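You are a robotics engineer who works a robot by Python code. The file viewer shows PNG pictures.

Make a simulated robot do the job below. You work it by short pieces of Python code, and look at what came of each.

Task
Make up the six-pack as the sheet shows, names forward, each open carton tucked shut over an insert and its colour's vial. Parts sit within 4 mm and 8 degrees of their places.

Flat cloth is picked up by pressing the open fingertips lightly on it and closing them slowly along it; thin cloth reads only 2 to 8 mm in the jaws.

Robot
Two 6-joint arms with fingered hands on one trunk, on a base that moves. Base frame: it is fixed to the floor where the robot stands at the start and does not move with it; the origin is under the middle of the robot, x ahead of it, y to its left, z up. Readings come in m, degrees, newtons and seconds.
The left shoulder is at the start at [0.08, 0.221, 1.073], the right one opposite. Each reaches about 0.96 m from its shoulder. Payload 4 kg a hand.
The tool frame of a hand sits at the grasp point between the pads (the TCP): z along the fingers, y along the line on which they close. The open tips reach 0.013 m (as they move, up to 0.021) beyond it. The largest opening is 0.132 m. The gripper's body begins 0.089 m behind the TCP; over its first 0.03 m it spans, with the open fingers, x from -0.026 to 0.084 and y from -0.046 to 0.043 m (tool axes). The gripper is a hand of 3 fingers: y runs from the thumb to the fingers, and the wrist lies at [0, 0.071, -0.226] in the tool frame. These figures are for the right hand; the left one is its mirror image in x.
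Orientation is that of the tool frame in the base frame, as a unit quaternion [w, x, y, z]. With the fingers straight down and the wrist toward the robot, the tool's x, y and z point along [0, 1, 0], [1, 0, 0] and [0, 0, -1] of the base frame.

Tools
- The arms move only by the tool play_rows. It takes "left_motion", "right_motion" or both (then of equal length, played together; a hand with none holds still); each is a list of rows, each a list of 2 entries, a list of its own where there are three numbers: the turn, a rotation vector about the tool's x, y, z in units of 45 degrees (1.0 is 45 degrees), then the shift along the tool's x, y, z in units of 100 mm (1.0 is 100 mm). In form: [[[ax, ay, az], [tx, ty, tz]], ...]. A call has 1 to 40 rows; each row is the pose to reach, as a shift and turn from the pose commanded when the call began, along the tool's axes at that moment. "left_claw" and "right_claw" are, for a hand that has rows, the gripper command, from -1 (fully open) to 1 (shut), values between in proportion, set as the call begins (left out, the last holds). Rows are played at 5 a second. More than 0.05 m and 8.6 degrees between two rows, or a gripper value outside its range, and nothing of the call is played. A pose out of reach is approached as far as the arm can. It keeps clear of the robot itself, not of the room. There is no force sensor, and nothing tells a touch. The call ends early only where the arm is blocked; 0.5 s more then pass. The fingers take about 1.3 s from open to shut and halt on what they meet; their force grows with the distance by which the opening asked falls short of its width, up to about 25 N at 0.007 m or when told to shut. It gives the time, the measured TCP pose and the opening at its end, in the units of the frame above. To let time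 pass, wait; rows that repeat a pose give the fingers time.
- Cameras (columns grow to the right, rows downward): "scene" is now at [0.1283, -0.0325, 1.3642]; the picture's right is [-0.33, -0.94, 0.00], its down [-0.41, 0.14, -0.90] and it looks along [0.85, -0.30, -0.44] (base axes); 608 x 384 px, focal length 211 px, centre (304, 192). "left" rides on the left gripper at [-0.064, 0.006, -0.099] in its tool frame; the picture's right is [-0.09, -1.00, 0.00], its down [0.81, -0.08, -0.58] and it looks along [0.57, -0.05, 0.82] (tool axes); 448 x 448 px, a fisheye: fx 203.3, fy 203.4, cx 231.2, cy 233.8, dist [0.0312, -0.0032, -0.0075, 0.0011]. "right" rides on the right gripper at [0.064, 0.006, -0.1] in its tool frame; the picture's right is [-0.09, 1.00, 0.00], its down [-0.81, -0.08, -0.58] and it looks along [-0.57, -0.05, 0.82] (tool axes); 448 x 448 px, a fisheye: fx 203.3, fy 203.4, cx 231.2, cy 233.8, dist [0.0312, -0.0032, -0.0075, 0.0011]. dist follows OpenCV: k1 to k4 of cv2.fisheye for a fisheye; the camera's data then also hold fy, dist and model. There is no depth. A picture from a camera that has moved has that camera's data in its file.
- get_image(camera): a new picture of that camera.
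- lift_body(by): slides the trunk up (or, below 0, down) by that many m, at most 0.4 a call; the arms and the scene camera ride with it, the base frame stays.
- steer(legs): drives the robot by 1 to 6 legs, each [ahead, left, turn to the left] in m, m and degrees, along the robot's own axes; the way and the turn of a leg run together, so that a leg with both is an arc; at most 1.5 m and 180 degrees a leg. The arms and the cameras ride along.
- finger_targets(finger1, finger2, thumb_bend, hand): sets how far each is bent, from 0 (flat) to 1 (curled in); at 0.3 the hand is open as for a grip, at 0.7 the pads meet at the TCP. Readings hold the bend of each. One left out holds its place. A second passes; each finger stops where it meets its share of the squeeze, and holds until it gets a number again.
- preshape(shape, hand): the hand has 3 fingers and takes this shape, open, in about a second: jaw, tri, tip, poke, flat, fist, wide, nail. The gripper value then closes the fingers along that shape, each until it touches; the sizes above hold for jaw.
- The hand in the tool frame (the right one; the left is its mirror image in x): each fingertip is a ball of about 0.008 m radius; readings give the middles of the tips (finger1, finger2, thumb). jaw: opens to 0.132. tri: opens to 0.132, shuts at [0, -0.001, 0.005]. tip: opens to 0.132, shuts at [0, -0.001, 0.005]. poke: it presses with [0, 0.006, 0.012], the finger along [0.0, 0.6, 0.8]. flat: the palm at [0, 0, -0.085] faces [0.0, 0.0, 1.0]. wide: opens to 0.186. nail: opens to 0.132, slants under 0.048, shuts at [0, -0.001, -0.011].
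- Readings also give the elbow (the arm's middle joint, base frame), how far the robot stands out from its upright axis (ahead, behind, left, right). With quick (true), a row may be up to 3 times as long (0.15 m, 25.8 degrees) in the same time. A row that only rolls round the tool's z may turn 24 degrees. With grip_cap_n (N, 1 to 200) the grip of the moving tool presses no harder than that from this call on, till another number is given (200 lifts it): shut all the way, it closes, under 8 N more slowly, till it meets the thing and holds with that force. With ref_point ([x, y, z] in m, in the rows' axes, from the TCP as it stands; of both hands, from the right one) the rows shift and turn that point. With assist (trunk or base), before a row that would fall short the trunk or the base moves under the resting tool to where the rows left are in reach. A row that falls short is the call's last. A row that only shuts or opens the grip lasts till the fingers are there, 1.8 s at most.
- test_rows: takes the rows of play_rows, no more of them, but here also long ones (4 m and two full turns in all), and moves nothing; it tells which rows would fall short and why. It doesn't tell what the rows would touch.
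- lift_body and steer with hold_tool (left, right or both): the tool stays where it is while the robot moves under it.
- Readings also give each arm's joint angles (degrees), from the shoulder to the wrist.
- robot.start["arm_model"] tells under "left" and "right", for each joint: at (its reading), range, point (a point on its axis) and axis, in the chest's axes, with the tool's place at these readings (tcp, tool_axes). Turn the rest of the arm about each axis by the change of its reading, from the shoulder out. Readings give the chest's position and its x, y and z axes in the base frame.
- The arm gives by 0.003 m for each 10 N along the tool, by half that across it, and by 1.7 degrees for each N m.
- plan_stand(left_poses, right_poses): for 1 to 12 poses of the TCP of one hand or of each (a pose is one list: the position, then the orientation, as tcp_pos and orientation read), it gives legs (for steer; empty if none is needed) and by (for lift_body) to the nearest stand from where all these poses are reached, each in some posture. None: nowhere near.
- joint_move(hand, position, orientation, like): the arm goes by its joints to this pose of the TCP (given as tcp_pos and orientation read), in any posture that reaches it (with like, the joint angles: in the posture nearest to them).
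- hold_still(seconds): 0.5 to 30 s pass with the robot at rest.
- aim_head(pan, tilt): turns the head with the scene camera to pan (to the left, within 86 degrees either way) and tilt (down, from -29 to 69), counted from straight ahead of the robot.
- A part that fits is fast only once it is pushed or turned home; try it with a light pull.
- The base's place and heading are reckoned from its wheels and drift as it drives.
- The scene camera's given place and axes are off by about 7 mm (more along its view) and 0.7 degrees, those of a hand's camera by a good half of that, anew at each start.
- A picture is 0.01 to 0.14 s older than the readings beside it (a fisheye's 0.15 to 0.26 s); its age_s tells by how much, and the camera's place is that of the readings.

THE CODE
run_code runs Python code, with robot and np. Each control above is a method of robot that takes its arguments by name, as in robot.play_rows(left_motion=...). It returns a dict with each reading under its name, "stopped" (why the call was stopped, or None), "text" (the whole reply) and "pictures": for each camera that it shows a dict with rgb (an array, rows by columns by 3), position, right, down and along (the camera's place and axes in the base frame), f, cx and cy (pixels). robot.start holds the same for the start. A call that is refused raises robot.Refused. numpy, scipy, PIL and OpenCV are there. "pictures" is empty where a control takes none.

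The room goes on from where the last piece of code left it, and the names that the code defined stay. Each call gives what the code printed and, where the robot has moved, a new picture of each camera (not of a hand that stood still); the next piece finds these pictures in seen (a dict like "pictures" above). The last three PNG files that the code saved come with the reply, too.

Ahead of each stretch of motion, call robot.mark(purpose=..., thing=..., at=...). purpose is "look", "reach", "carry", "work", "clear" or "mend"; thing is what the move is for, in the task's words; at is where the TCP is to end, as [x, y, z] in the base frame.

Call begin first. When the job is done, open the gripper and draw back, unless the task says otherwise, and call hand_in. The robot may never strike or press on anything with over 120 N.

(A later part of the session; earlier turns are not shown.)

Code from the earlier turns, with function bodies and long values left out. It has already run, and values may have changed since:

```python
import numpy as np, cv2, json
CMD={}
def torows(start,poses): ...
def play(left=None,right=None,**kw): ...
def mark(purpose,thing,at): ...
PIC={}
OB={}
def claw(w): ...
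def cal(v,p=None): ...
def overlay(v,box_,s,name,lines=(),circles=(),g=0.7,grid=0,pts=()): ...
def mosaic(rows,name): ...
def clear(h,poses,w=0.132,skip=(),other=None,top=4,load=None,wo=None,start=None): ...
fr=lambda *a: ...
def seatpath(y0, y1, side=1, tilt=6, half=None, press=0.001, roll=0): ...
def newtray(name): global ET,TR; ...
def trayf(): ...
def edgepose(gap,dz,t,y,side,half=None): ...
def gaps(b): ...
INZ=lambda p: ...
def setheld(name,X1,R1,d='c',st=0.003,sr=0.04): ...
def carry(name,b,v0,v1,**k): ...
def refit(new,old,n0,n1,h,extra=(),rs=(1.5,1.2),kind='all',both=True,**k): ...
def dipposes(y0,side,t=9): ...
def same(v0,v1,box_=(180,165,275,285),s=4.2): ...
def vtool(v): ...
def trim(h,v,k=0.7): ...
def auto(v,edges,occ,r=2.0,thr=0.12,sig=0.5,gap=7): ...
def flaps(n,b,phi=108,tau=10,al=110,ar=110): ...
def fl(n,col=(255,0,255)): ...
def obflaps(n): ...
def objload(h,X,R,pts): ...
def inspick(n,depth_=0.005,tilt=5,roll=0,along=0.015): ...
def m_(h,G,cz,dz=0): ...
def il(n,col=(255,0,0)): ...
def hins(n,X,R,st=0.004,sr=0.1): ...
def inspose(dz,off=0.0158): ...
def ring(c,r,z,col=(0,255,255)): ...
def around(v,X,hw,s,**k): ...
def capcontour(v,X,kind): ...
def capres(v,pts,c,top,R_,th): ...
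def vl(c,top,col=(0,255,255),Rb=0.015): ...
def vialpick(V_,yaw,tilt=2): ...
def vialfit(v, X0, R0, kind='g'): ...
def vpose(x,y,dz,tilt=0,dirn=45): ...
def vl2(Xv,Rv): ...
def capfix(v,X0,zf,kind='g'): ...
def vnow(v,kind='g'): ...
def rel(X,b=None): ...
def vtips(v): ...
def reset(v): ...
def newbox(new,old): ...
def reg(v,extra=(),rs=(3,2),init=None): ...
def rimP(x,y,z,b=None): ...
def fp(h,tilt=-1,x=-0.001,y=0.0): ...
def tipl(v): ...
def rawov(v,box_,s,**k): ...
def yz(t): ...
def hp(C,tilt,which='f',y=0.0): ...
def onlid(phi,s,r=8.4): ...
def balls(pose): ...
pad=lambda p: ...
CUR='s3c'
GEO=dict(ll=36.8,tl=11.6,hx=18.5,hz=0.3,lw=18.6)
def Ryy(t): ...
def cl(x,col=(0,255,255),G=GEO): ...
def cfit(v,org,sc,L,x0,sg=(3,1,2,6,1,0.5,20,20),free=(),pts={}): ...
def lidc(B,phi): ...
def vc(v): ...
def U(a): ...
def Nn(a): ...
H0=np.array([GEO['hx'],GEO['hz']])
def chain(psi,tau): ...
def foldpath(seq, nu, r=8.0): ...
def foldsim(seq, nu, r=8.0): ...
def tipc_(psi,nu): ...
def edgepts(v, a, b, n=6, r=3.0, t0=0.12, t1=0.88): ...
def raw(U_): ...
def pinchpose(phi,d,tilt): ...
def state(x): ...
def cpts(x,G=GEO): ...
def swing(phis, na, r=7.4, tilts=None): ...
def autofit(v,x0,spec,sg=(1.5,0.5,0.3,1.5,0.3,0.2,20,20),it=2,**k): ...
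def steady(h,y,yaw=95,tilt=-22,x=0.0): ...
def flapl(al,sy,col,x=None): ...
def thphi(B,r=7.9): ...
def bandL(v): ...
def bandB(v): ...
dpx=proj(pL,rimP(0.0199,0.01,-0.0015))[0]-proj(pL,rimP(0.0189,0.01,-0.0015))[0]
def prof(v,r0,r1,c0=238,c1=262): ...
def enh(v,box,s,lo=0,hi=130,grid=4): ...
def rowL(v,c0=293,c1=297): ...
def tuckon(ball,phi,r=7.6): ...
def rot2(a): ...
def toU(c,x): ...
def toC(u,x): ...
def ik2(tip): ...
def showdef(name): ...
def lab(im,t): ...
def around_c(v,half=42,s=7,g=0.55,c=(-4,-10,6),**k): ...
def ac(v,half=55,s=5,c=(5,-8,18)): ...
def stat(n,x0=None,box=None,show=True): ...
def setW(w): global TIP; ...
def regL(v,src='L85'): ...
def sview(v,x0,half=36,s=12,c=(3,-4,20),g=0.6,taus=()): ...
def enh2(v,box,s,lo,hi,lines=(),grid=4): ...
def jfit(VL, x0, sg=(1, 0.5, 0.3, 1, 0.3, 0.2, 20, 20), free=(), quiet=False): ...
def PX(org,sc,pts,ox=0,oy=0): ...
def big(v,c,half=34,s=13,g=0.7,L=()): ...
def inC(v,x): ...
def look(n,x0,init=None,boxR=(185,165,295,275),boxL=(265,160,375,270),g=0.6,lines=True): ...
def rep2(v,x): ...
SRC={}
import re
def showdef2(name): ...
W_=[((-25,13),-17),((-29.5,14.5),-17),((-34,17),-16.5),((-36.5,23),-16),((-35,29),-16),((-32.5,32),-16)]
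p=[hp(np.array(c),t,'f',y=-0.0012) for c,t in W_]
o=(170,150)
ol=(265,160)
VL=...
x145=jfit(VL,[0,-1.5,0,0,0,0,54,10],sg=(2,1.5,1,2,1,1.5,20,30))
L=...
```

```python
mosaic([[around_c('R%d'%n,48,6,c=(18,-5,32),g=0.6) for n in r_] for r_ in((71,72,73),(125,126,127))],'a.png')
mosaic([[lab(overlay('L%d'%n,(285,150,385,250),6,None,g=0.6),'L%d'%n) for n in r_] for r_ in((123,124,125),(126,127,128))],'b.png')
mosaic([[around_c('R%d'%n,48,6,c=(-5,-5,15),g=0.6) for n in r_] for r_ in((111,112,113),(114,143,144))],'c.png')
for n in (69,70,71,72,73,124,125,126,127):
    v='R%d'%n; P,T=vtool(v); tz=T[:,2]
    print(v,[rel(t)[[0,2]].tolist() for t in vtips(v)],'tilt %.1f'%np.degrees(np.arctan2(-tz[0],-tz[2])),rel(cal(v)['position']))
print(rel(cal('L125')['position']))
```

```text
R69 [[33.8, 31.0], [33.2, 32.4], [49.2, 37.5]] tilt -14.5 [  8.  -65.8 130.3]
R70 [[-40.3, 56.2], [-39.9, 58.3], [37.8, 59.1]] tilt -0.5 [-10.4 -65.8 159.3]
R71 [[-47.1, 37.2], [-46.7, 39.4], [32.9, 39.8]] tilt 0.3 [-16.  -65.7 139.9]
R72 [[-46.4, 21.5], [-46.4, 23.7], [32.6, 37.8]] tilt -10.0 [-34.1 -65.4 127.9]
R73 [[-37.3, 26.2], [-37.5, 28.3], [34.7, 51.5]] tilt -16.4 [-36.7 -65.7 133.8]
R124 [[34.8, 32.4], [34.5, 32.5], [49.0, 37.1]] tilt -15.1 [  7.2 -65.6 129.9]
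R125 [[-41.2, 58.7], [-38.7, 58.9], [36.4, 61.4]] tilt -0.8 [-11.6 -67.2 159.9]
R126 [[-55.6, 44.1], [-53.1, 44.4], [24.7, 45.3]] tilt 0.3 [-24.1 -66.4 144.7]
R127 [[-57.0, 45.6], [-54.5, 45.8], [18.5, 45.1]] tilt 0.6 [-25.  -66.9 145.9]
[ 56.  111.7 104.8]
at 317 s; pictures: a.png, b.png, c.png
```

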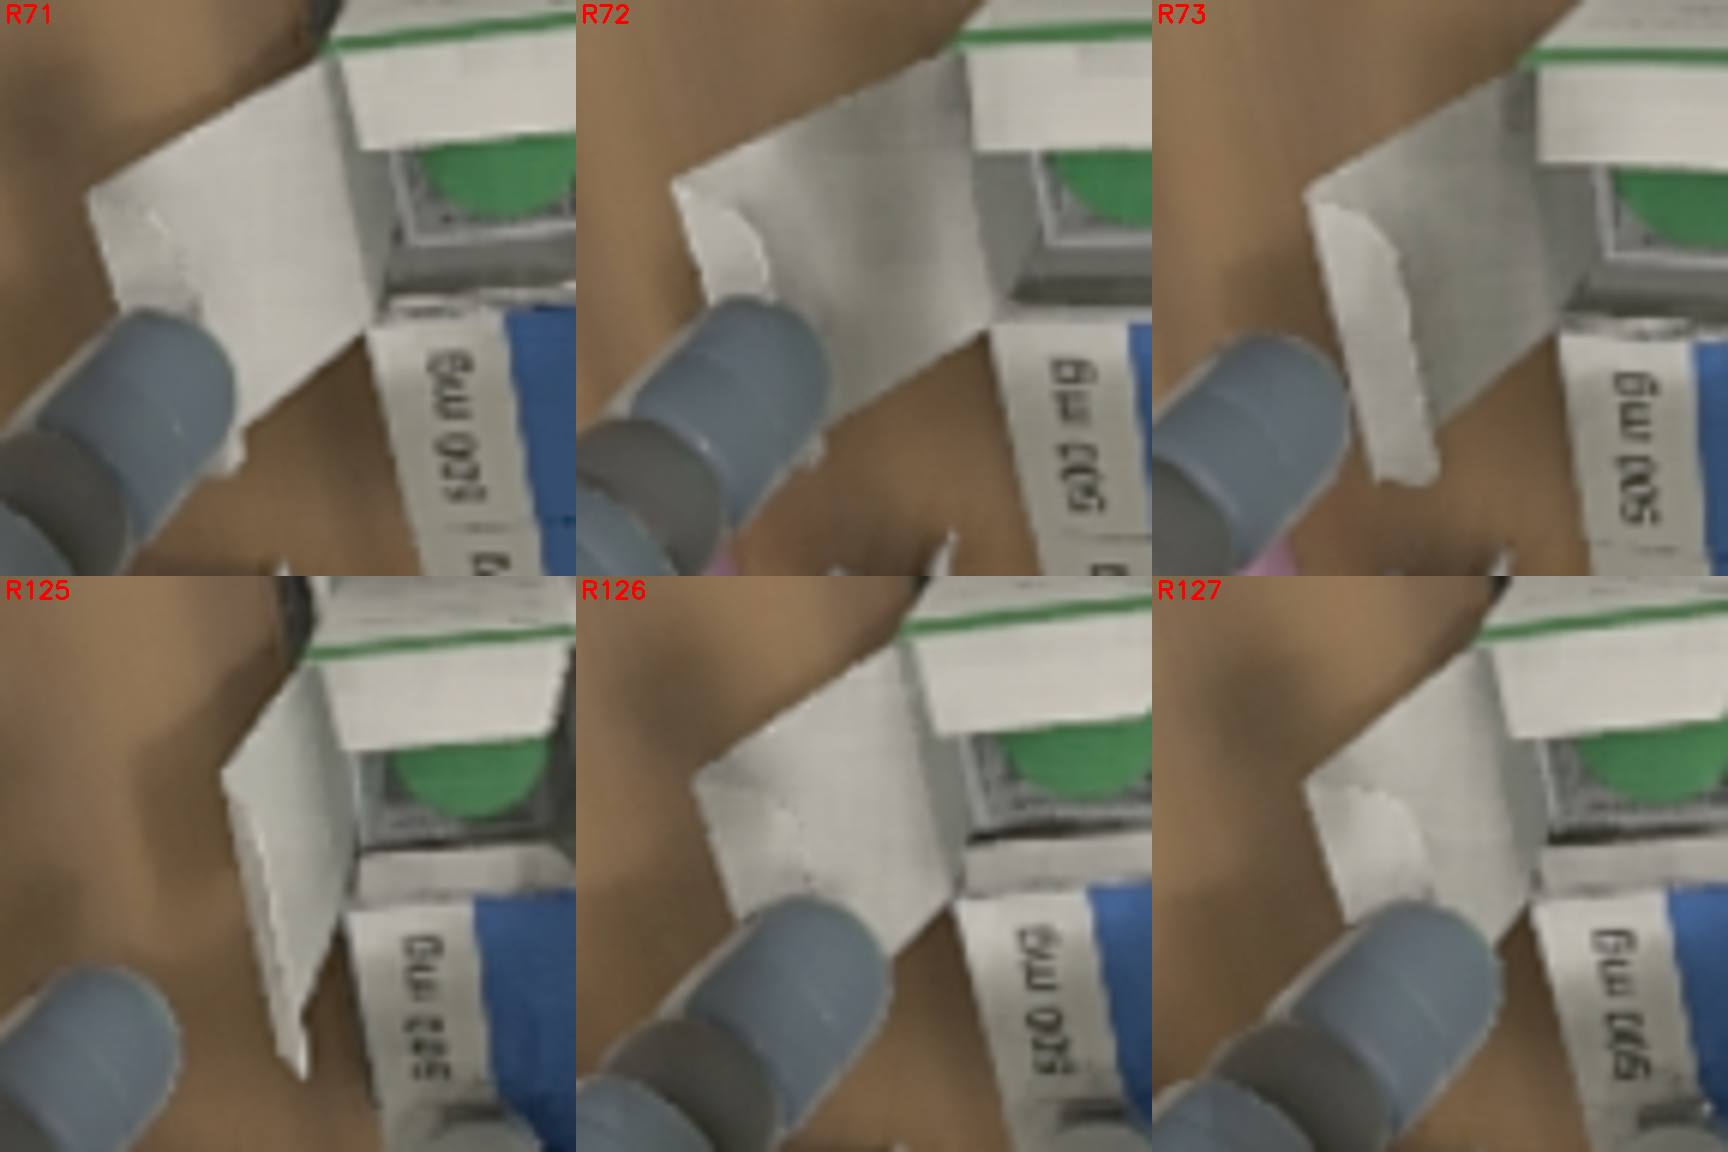

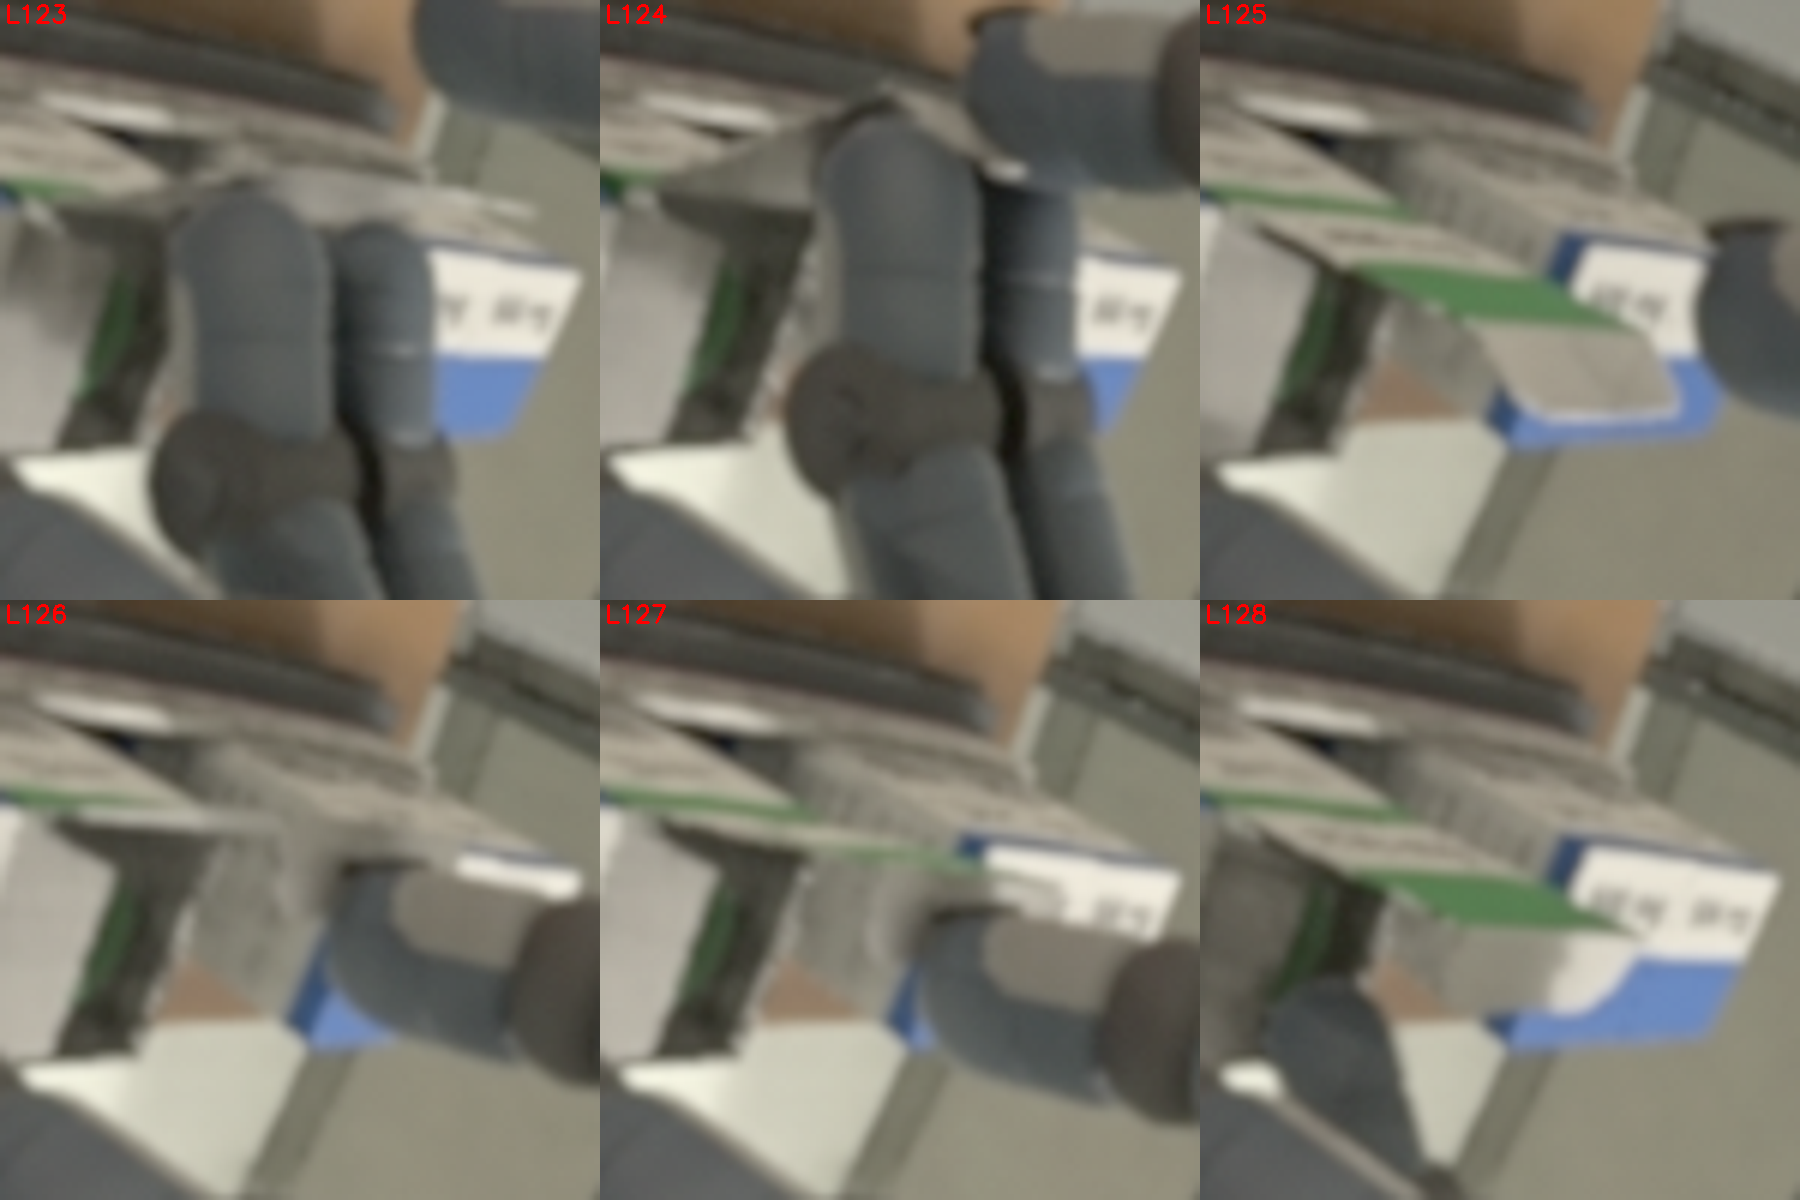

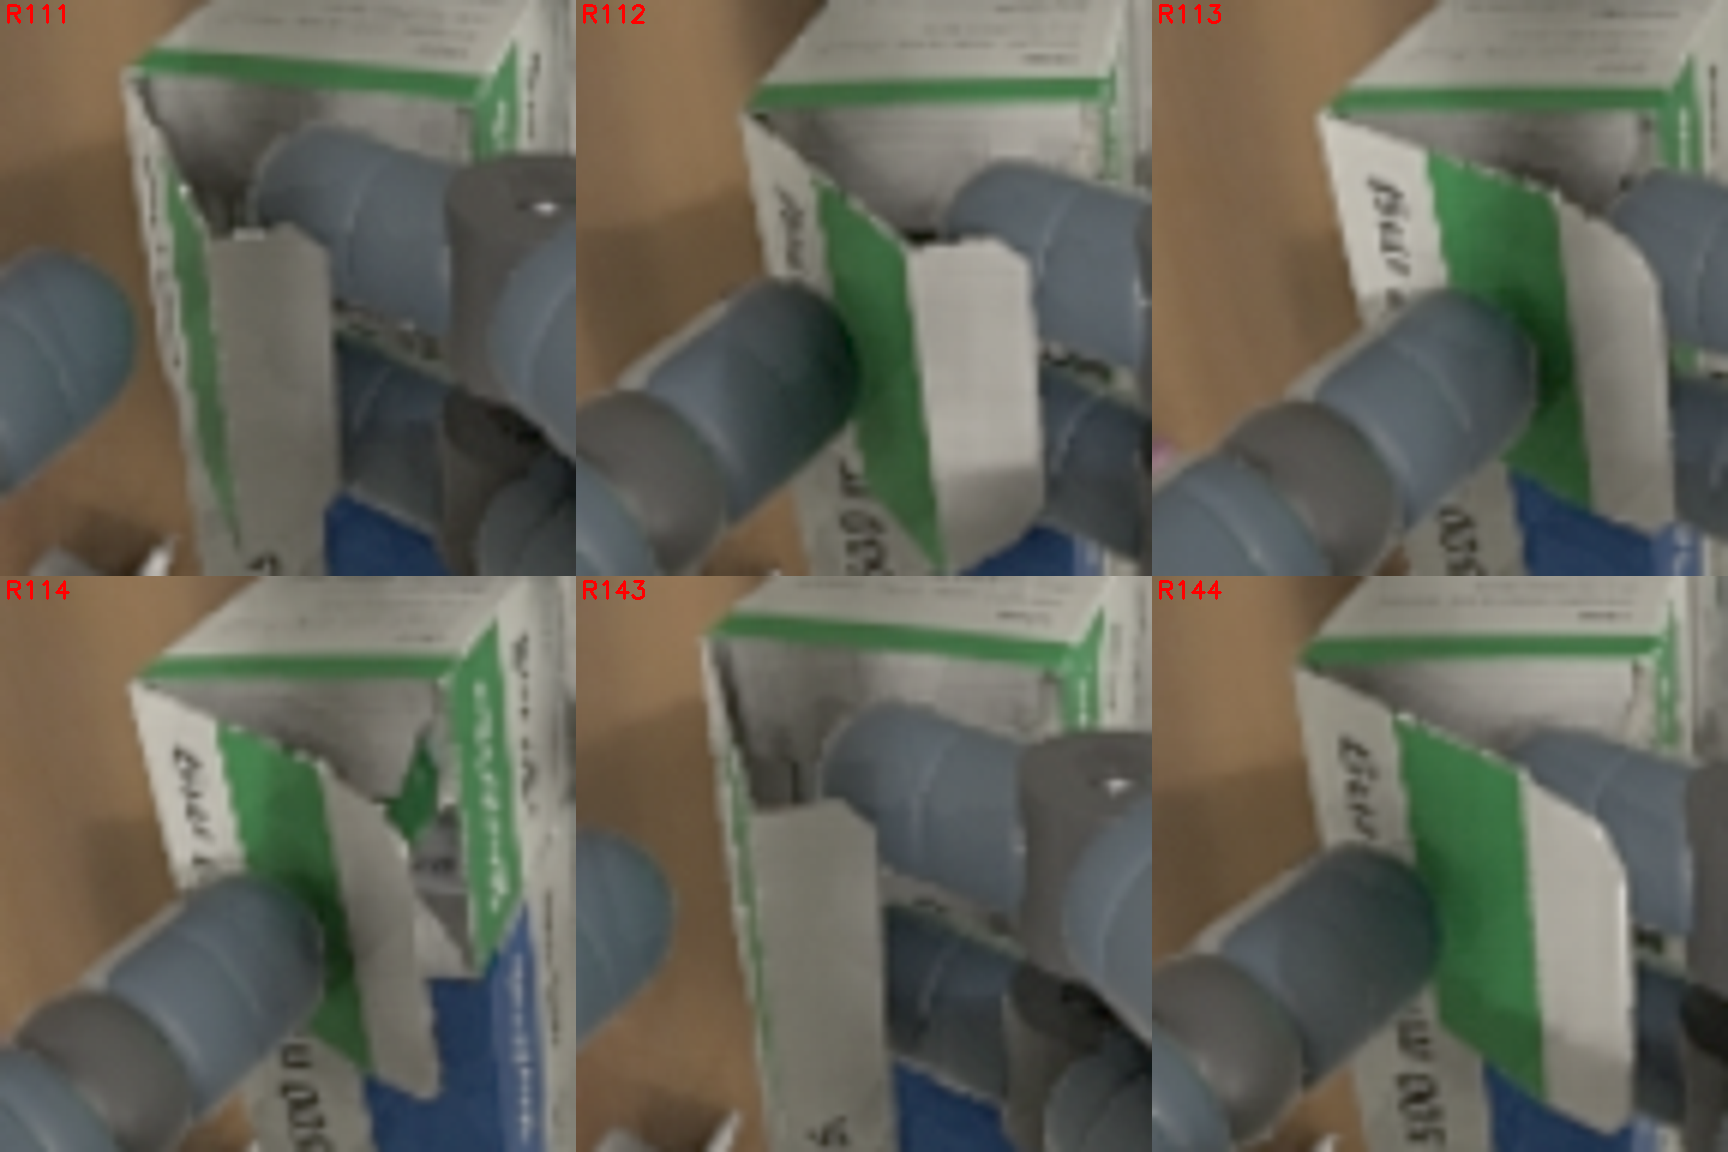

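```python
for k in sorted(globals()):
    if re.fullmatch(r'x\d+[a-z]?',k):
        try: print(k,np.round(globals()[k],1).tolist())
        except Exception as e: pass
print([k for k in PIC if re.fullmatch(r'[RL](5[5-9]|6\d|70)',k)])
for n in (124,125,126,127,131,132,133,134,135,136,137,138,139,140,141):
    print('##',n,SRC[n][-520:].replace('\n',' | ') if n in(127,134,135,136,137,138,139,140) else '')
```

```text
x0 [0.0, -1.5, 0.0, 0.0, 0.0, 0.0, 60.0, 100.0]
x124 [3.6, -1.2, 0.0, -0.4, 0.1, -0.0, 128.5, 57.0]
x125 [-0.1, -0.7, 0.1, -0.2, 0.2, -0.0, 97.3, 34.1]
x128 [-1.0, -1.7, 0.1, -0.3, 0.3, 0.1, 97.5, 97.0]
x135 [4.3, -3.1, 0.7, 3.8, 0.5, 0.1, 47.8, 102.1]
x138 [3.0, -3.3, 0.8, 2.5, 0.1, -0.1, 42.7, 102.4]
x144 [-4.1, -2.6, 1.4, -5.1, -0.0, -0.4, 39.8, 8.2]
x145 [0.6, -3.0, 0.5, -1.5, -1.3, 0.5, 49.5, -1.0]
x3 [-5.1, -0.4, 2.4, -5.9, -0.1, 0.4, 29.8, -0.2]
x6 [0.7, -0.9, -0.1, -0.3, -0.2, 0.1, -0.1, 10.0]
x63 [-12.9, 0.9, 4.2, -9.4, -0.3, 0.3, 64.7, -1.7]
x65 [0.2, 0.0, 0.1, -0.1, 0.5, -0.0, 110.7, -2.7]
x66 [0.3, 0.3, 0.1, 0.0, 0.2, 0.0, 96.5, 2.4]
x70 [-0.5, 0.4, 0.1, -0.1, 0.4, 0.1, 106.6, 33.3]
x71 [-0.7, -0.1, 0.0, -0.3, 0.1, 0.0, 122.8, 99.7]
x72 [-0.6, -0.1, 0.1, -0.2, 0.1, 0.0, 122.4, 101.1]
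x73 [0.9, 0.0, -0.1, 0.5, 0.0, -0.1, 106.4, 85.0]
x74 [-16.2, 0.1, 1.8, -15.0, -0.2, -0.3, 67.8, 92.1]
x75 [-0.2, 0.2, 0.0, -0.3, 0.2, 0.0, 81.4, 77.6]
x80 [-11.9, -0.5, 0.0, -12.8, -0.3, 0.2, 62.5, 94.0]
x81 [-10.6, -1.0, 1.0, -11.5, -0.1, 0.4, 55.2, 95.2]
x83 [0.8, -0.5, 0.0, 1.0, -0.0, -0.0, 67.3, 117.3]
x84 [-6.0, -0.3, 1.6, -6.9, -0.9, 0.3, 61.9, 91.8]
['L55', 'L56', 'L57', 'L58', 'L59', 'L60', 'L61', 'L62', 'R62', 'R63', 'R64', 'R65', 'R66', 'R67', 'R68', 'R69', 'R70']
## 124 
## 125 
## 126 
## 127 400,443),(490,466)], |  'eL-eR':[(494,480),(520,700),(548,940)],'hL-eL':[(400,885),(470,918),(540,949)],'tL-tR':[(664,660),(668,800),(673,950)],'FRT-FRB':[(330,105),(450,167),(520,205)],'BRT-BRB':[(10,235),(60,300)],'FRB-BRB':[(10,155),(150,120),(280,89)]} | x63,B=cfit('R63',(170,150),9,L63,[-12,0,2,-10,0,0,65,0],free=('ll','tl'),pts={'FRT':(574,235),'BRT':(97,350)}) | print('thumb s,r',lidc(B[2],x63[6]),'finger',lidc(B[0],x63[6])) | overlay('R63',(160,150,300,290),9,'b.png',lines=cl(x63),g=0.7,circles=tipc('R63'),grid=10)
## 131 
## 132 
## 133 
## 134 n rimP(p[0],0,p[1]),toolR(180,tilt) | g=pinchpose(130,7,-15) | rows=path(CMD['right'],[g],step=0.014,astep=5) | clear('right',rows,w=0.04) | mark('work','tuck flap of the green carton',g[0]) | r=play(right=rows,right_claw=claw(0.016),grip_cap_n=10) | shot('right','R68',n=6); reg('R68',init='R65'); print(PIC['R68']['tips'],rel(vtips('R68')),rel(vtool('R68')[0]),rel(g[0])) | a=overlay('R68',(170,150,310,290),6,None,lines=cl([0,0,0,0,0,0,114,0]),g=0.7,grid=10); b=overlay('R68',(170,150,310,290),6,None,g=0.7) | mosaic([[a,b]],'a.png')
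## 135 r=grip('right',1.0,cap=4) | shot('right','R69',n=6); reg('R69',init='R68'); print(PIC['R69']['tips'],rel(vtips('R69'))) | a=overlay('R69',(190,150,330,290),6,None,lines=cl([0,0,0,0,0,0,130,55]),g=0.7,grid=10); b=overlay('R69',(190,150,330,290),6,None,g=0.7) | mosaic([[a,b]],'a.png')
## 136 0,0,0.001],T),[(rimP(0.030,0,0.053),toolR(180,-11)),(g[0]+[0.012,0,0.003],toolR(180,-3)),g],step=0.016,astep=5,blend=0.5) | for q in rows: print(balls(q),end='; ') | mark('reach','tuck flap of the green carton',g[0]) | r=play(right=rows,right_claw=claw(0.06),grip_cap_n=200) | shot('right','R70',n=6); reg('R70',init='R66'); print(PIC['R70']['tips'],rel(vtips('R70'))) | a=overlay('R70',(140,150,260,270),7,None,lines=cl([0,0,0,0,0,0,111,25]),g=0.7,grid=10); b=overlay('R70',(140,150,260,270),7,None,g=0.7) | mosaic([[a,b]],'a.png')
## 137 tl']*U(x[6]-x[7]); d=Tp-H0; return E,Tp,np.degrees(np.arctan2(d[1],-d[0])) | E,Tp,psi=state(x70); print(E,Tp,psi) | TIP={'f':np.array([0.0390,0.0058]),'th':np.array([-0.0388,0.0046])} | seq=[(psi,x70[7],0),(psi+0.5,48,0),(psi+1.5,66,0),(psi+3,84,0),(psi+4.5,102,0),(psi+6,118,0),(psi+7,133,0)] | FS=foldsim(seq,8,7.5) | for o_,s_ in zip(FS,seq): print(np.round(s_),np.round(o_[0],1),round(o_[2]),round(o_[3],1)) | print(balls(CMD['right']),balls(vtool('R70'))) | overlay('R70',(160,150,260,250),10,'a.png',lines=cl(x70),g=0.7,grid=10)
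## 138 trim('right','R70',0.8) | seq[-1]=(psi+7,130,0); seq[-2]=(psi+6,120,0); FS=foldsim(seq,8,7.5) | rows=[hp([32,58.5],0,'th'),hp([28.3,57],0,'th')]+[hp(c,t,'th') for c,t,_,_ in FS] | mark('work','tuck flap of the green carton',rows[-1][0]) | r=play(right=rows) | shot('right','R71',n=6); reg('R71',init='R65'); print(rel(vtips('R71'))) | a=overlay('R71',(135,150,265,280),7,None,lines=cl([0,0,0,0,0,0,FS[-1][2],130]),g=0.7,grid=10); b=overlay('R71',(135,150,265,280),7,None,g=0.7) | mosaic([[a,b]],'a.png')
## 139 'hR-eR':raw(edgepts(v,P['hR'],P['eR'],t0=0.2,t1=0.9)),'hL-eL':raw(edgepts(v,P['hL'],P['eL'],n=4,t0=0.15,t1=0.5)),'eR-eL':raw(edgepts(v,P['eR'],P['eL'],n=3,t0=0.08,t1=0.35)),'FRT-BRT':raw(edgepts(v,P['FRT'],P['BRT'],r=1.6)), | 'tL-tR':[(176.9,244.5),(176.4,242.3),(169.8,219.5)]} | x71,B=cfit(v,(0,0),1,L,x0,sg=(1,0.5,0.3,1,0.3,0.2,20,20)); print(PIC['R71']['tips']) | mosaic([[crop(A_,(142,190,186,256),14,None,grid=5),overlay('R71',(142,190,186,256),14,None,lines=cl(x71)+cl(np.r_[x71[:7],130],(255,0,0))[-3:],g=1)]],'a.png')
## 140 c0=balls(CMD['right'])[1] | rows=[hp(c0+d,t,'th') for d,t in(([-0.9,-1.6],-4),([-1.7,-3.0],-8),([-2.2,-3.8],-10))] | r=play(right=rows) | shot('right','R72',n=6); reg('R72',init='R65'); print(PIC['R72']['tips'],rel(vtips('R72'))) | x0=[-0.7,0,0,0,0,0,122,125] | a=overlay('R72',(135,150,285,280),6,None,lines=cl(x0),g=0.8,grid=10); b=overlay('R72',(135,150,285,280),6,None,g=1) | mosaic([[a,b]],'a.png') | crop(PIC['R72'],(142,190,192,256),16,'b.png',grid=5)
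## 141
at 317 s; pictures: none, as the robot has not moved
```

```python
P=cpts(x145)[0]; tipW=(rel(P['tR'])+rel(P['tL']))/2; hW=(rel(P['hR'])+rel(P['hL']))/2; print(tipW,hW)
TIP={'f':np.array([0.0174,0.0052]),'th':np.array([-0.0180,0.0040])}
trim('right','R145',0.5)
tw=tipW[[0,2]]; c=tw+7.6*U(71)+3.0*U(55)
W_=[((-29,37.5),-10),((-24.5,43),-3),((-20,46.5),3.5),(c,8)]
p=[hp(np.array(c_),t,'f',y=y_) for (c_,t),y_ in zip(W_,(-0.0015,-0.0019,-0.0022,-0.0023))]
for q in p:
    f,t=balls(q); print(f,t,'gap f',round(np.linalg.norm(f-tw)-8,1),'th',round((t-H0)@Nn(49)-9,1))
print(robot.test_rows(right_motion=torows(CMD['right'],p))['text'][:200])
clear('right',p,w=0.018,skip=[k for k in OB if k.startswith(CUR)])
mark('mend','green carton tuck flap',p[-1][0])
r=play(right=p)
look(146,x145,'R145',boxR=(185,150,295,260))
```

```text
[-13.35  -2.9   37.55] [19.   -3.5   1.35]
trim right [-0.7  0.1 -1. ] [0.2  0.43 0.07]
[-29.   37.5] [ 5.6 44.8] gap f 7.7 th 10.5
[-24.5  43. ] [10.8 46.1] gap f 4.4 th 15.2
[-20.   46.5] [15.4 45.5] gap f 3.2 th 18.3
[-17.6  47.2] [17.7 43.5] gap f 2.5 th 18.7
every row is in reach
right fingertips at the last pose, as now bent (base frame): [[0.602, -0.247, 0.944], [0.61, -0.225, 0.944], [0.638, -0.249, 0.941]]
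right rows 4 step 0.007 7.0 margin 14 dq 8 | OTHER 22mm r3 f/th; s2 32mm r0 f; s1b 53mm r0 f; s5 54mm r0 f
t 318.5 stopped None chest [0.2786, -0.0042, 1.4715]
  right [ 0.4087 -0.1005  0.9472] err mm [-0.6 -0.3  2.5] deg 0.4 w 0.0183 q [-22.9, -8.9, 0.0, 119.7, -12.2, -80.9, -158.2]
R146 t0=-0.5(0.3) r0=-0.0(0.1) t1=1.0(0.3) r1=-0.1(0.1) t2=0.6(0.2) r2=-0.5(0.1)
[[-16.4, -14.4, 49.7], [-16.4, 9.7, 50.1], [19.7, -2.1, 46.5]] [[0.0123, 0.0176, 0.0054], [-0.0118, 0.0177, 0.005], [-0.0002, -0.0186, 0.0039]] [0.65, 0.65, 0.65] dx 0.5
at 318 s; pictures: scene, right, a.png
```

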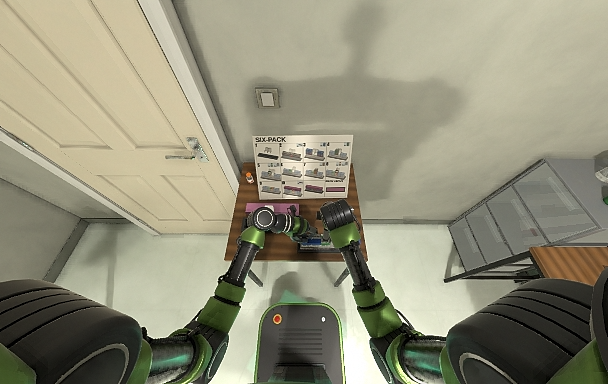

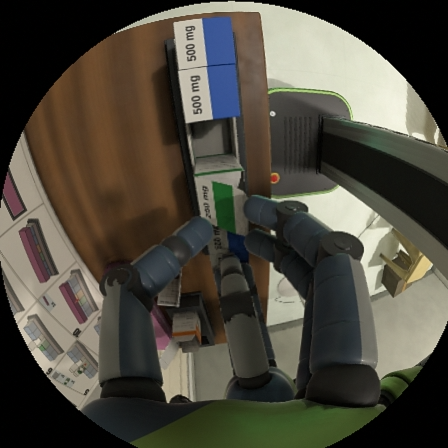

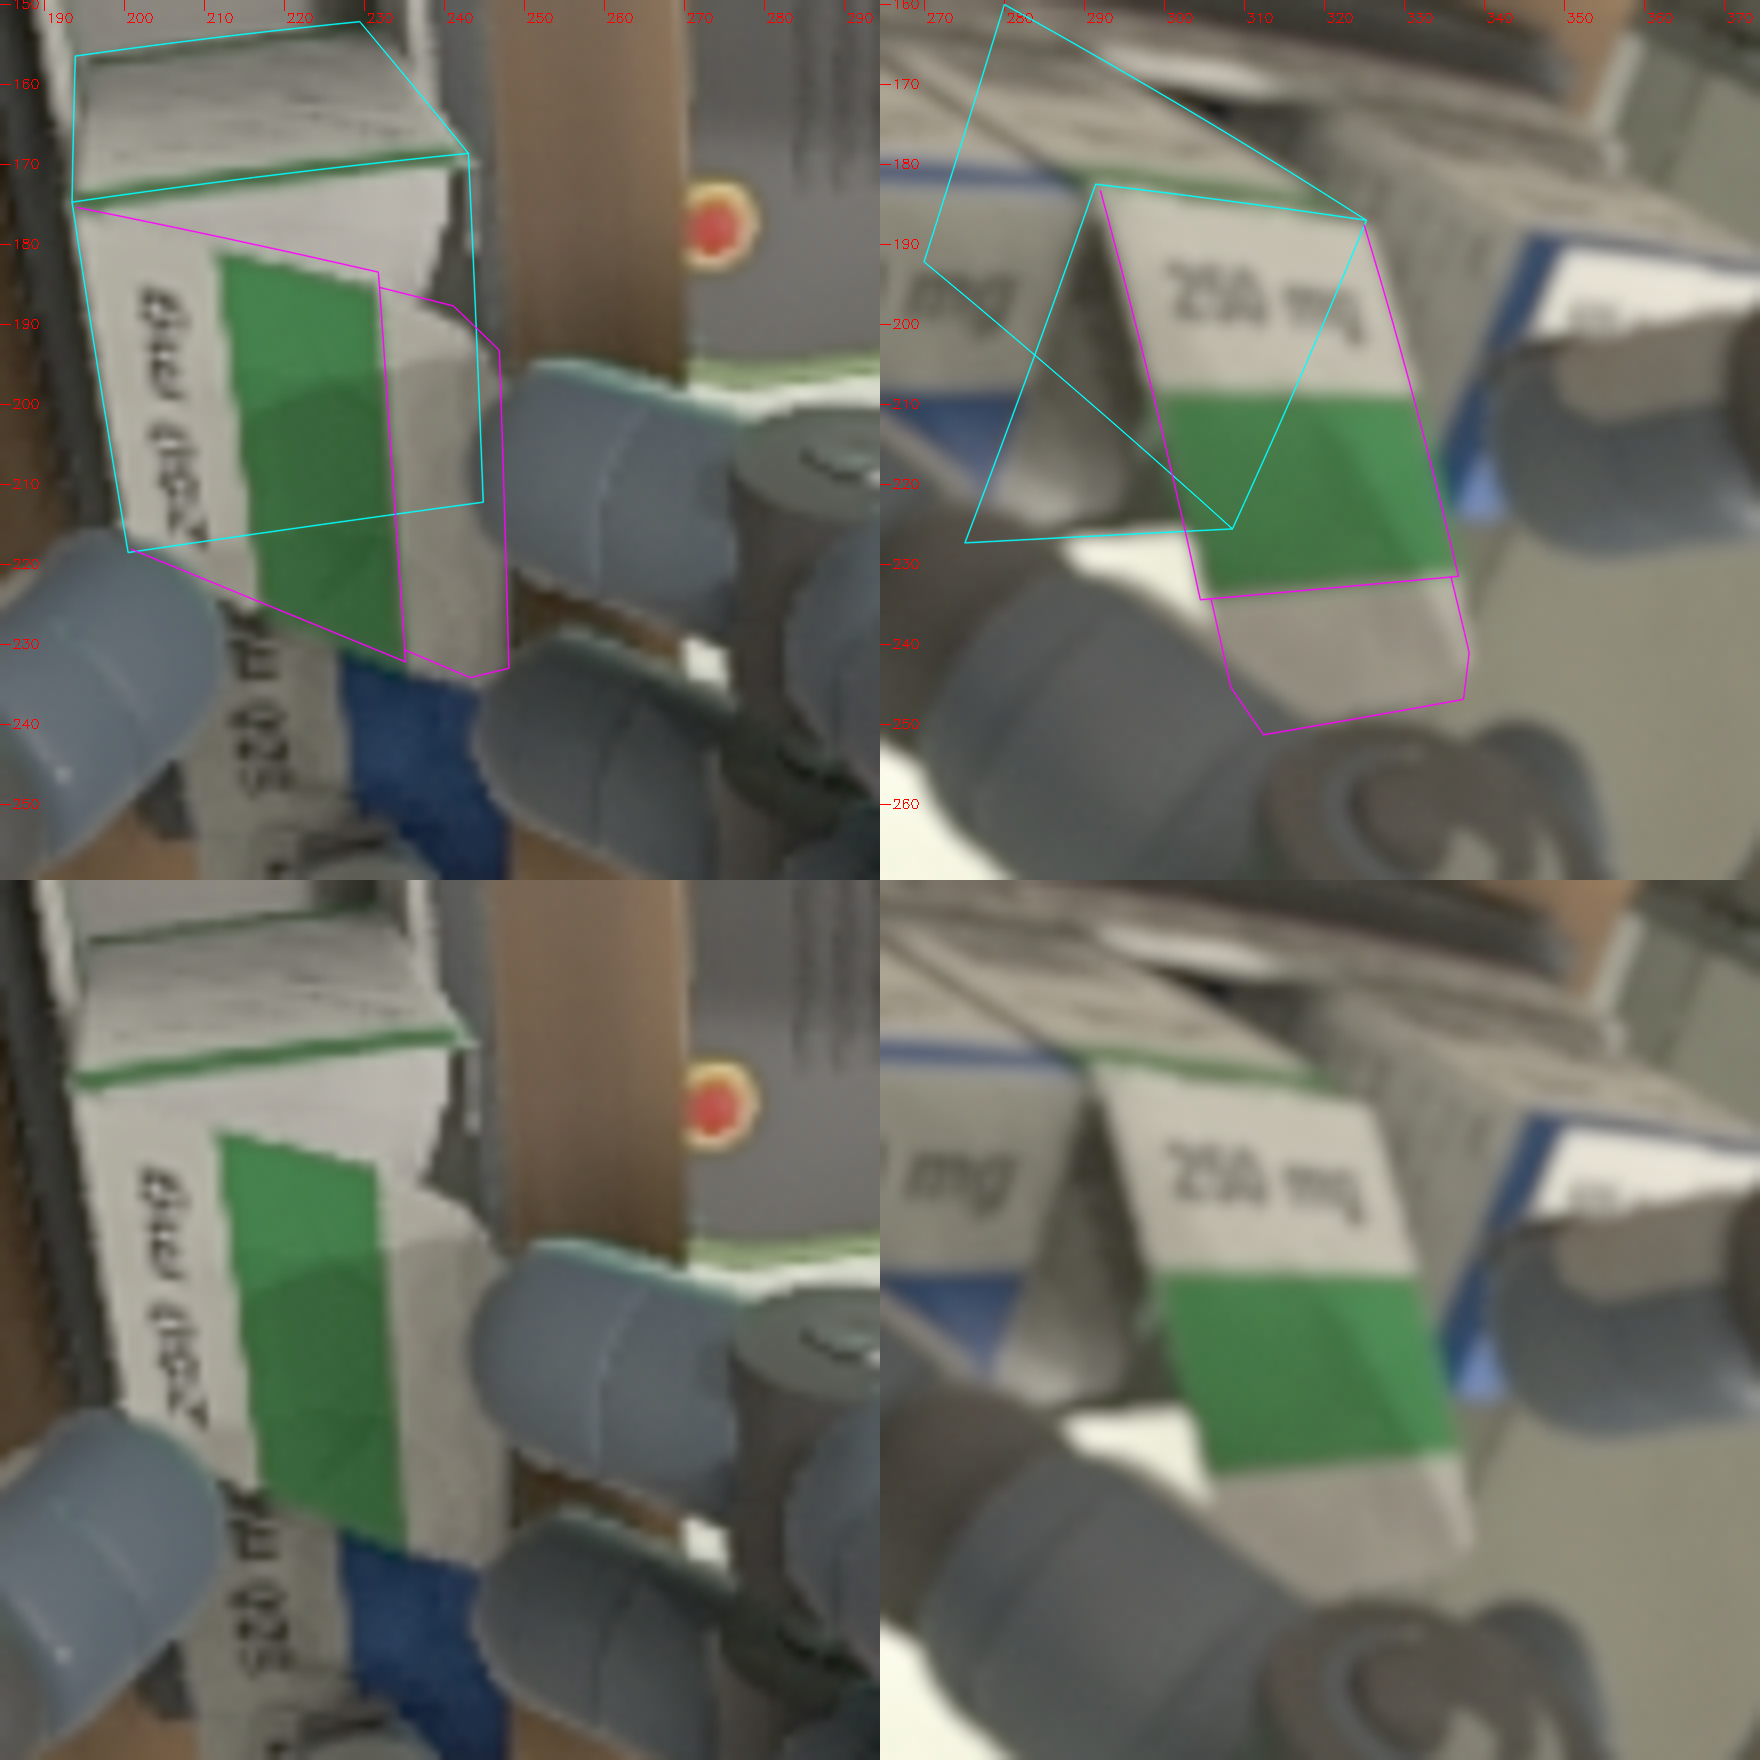

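```python
o=(185,150); ol=(265,160)
VL2={'R146':{'BRT-FRT':PX(o,8,[(100,212),(280,188),(450,166)]),'hR-hL':PX(o,8,[(84,280),(100,400),(118,510)]),'eL-eR':PX(o,8,[(378,300),(392,480),(406,650)]),'tL-tR':PX(o,8,[(502,385),(509,590),(510,660)]),'nR-mR':PX(o,8,[(395,298),(445,312)]),'hR-eR':PX(o,8,[(130,232),(230,255),(365,284)]),'hL-eL':PX(o,8,[(230,597),(320,636),(395,668)])}}
VL2.update(VL)
x146=jfit(VL2,x145,sg=(2,1.5,1,2,1,1.5,20,30)); rep2('R146',x146)
P=cpts(x146)[0]; tipW=(rel(P['tR'])+rel(P['tL']))/2; hW=(rel(P['hR'])+rel(P['hL']))/2; print(tipW,hW)
tw=tipW[[0,2]]; hw=hW[[0,2]]; d=tw-hw; ps0=np.degrees(np.arctan2(d[1],-d[0])); R0=np.linalg.norm(d); print(ps0,R0)
def offt(t): return np.array([-0.5,0.0])+(t+16)/24*np.array([1.7,2.7])
def tipball(ps,R,t,n0=71,t0=8,r=7.5): return hw+R*U(ps)+r*U(n0+t-t0)
W_=[(tipball(ps0,R0+2,8),8),(tipball(ps0,R0,8),8),(tipball(ps0-3,R0-1.2,7),7),(tipball(ps0-7,R0-1.8,5),5)]
p=[hp(c_-offt(t),t,'f',y=-0.0026) for c_,t in W_]
for (c_,t),q in zip(W_,p): print(np.round(c_,1),balls(q))
mark('mend','green carton tuck flap',p[-1][0])
r=play(right=p)
look(147,np.r_[x146[:6],ps0-7,3],'R146',boxR=(185,150,295,260))
```

```text
dx=0.8(0.1) dy=-2.2(0.2) dz=0.2(0.4) pitch=-3.3(1.2) yaw=-1.5(0.3) roll=0.9(0.4) phi=50.9(1.2) tau=-0.5(1.2) {'R146:BRT-FRT': [0.8, 0.9, 0.7], 'R146:hR-eR': [0.8, 1.1, 1.0], 'R145:nR-mR': [-1.6, 0.4]}
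balls [[-14.0, -12.0, 50.5], [-14.7, 12.1, 50.6], [21.5, 1.5, 45.1]] E [-4.7 28.9] tip [-12.1  38.1] psi 51.0 tipdist [np.float64(12.6), np.float64(12.8)] along/normal [[22.7, 6.2], [23.2, 5.8]] thumb n 30.6
[-13.4   -2.35  37.55] [19.3 -2.8  1.6]
47.71044947323372 48.597247864462446
[-17.2  46.1] [array([-18.4,  43.4]), array([16.8, 39.7])]
[-15.8  44.6] [array([-17.1,  41.9]), array([18.2, 38.2])]
[-16.9  42. ] [array([-18.1,  39.4]), array([17.2, 36.3])]
[-19.   39.1] [array([-20. ,  36.7]), array([15.4, 34.8])]
t 319.9 stopped None chest [0.2784, -0.0043, 1.4715]
  right [ 0.4059 -0.099   0.936 ] err mm [-0.8  1.5  0.8] deg 0.3 w 0.0183 q [-24.1, -11.3, 0.0, 119.7, -14.1, -76.3, -156.3]
R147 t0=-0.5(0.3) r0=0.3(0.1) t1=0.6(0.3) r1=0.3(0.1) t2=1.5(0.2) r2=-0.2(0.1)
[[-19.8, -14.1, 37.7], [-19.8, 10.0, 38.0], [16.4, -1.8, 35.9]] [[0.0123, 0.0176, 0.0054], [-0.0118, 0.0177, 0.005], [-0.0002, -0.0186, 0.0039]] [0.64, 0.65, 0.65] dx 0.55
at 320 s; pictures: scene, right, a.png
```

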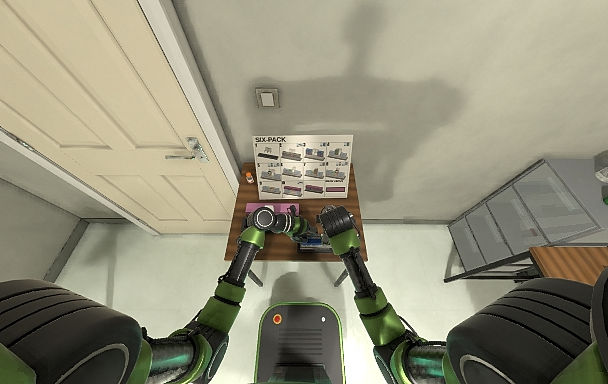

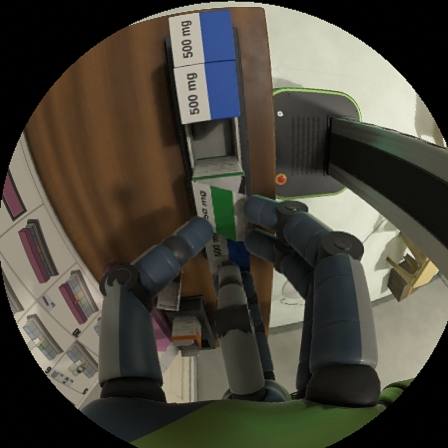

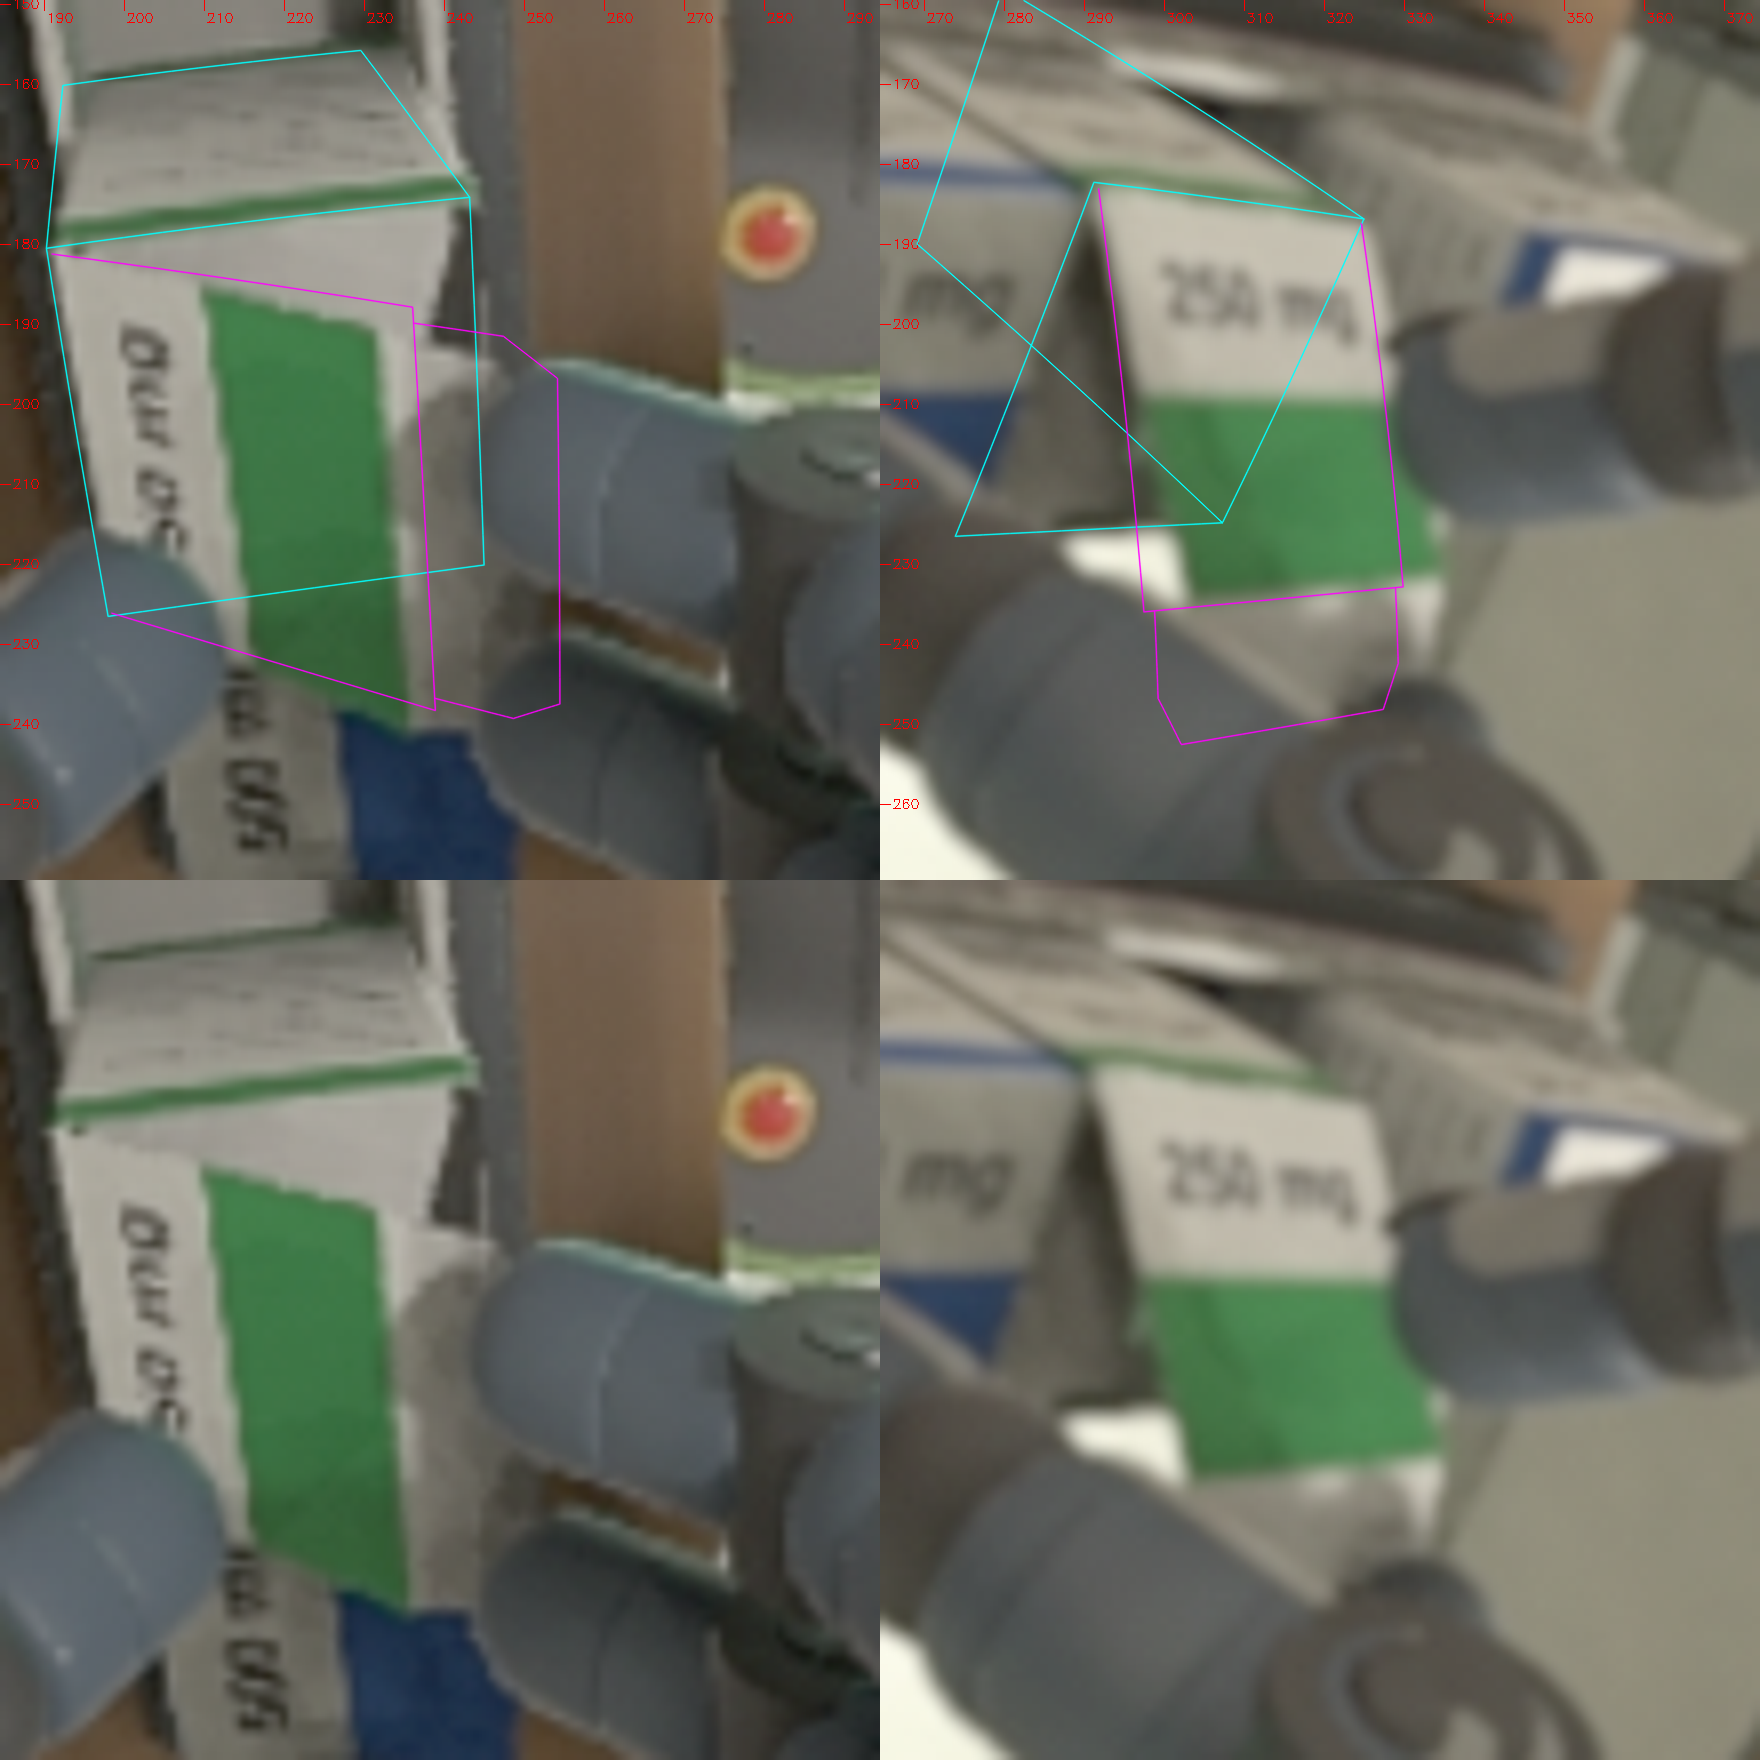

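```python
o=(185,150); ol=(265,160)
VL={'R147':{'BRT-FRT':PX(o,8,[(80,243),(270,219),(450,197)]),'hR-hL':PX(o,8,[(58,310),(78,420),(95,520)]),'eL-eR':PX(o,8,[(377,345),(392,540),(409,725)]),'nR-mR':PX(o,8,[(435,344),(475,350)]),'nL-mL':PX(o,8,[(425,731),(465,731)]),'hR-eR':PX(o,8,[(110,262),(210,288),(365,327)]),'hL-eL':PX(o,8,[(250,676),(330,708),(400,737)])},
    'L147':{'eL-eR':PX(ol,8,[(1205,598),(1310,588),(1425,577)],880),'hL-eL':PX(ol,8,[(1105,230),(1143,400),(1183,575)],880),'hR-hL':PX(ol,8,[(1130,195),(1330,218)],880),'hR-eR':PX(ol,8,[(1378,260),(1392,320),(1437,545)],880)}}
x147=jfit(VL,[0.6,-2.2,0.2,0,-1.4,0.8,46,20],sg=(1,1,0.5,0.7,0.5,0.5,20,30)); rep2('R147',x147)
L=cl(x147)
mosaic([[overlay('R147',(185,150,295,260),8,None,lines=L,g=0.6),overlay('L147',(265,160,375,270),8,None,g=0.6,lines=L)]],'a.png')
print(balls(CMD['right']))
```

```text
dx=0.8(0.2) dy=-2.5(0.2) dz=0.9(0.3) pitch=-0.7(0.7) yaw=-1.2(0.3) roll=0.7(0.4) phi=45.9(0.8) tau=22.7(5.0) {}
balls [[-19.9, -11.8, 37.1], [-20.5, 12.3, 37.1], [16.0, 1.5, 34.7]] E [-7.1 26.7] tip [-18.   31.4] psi 40.4 tipdist [np.float64(6.1), np.float64(6.3)] along/normal [[15.8, 4.5], [16.4, 4.3]] thumb n 22.2
[array([-20. ,  36.7]), array([15.4, 34.8])]
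at 320 s; pictures: a.png
```

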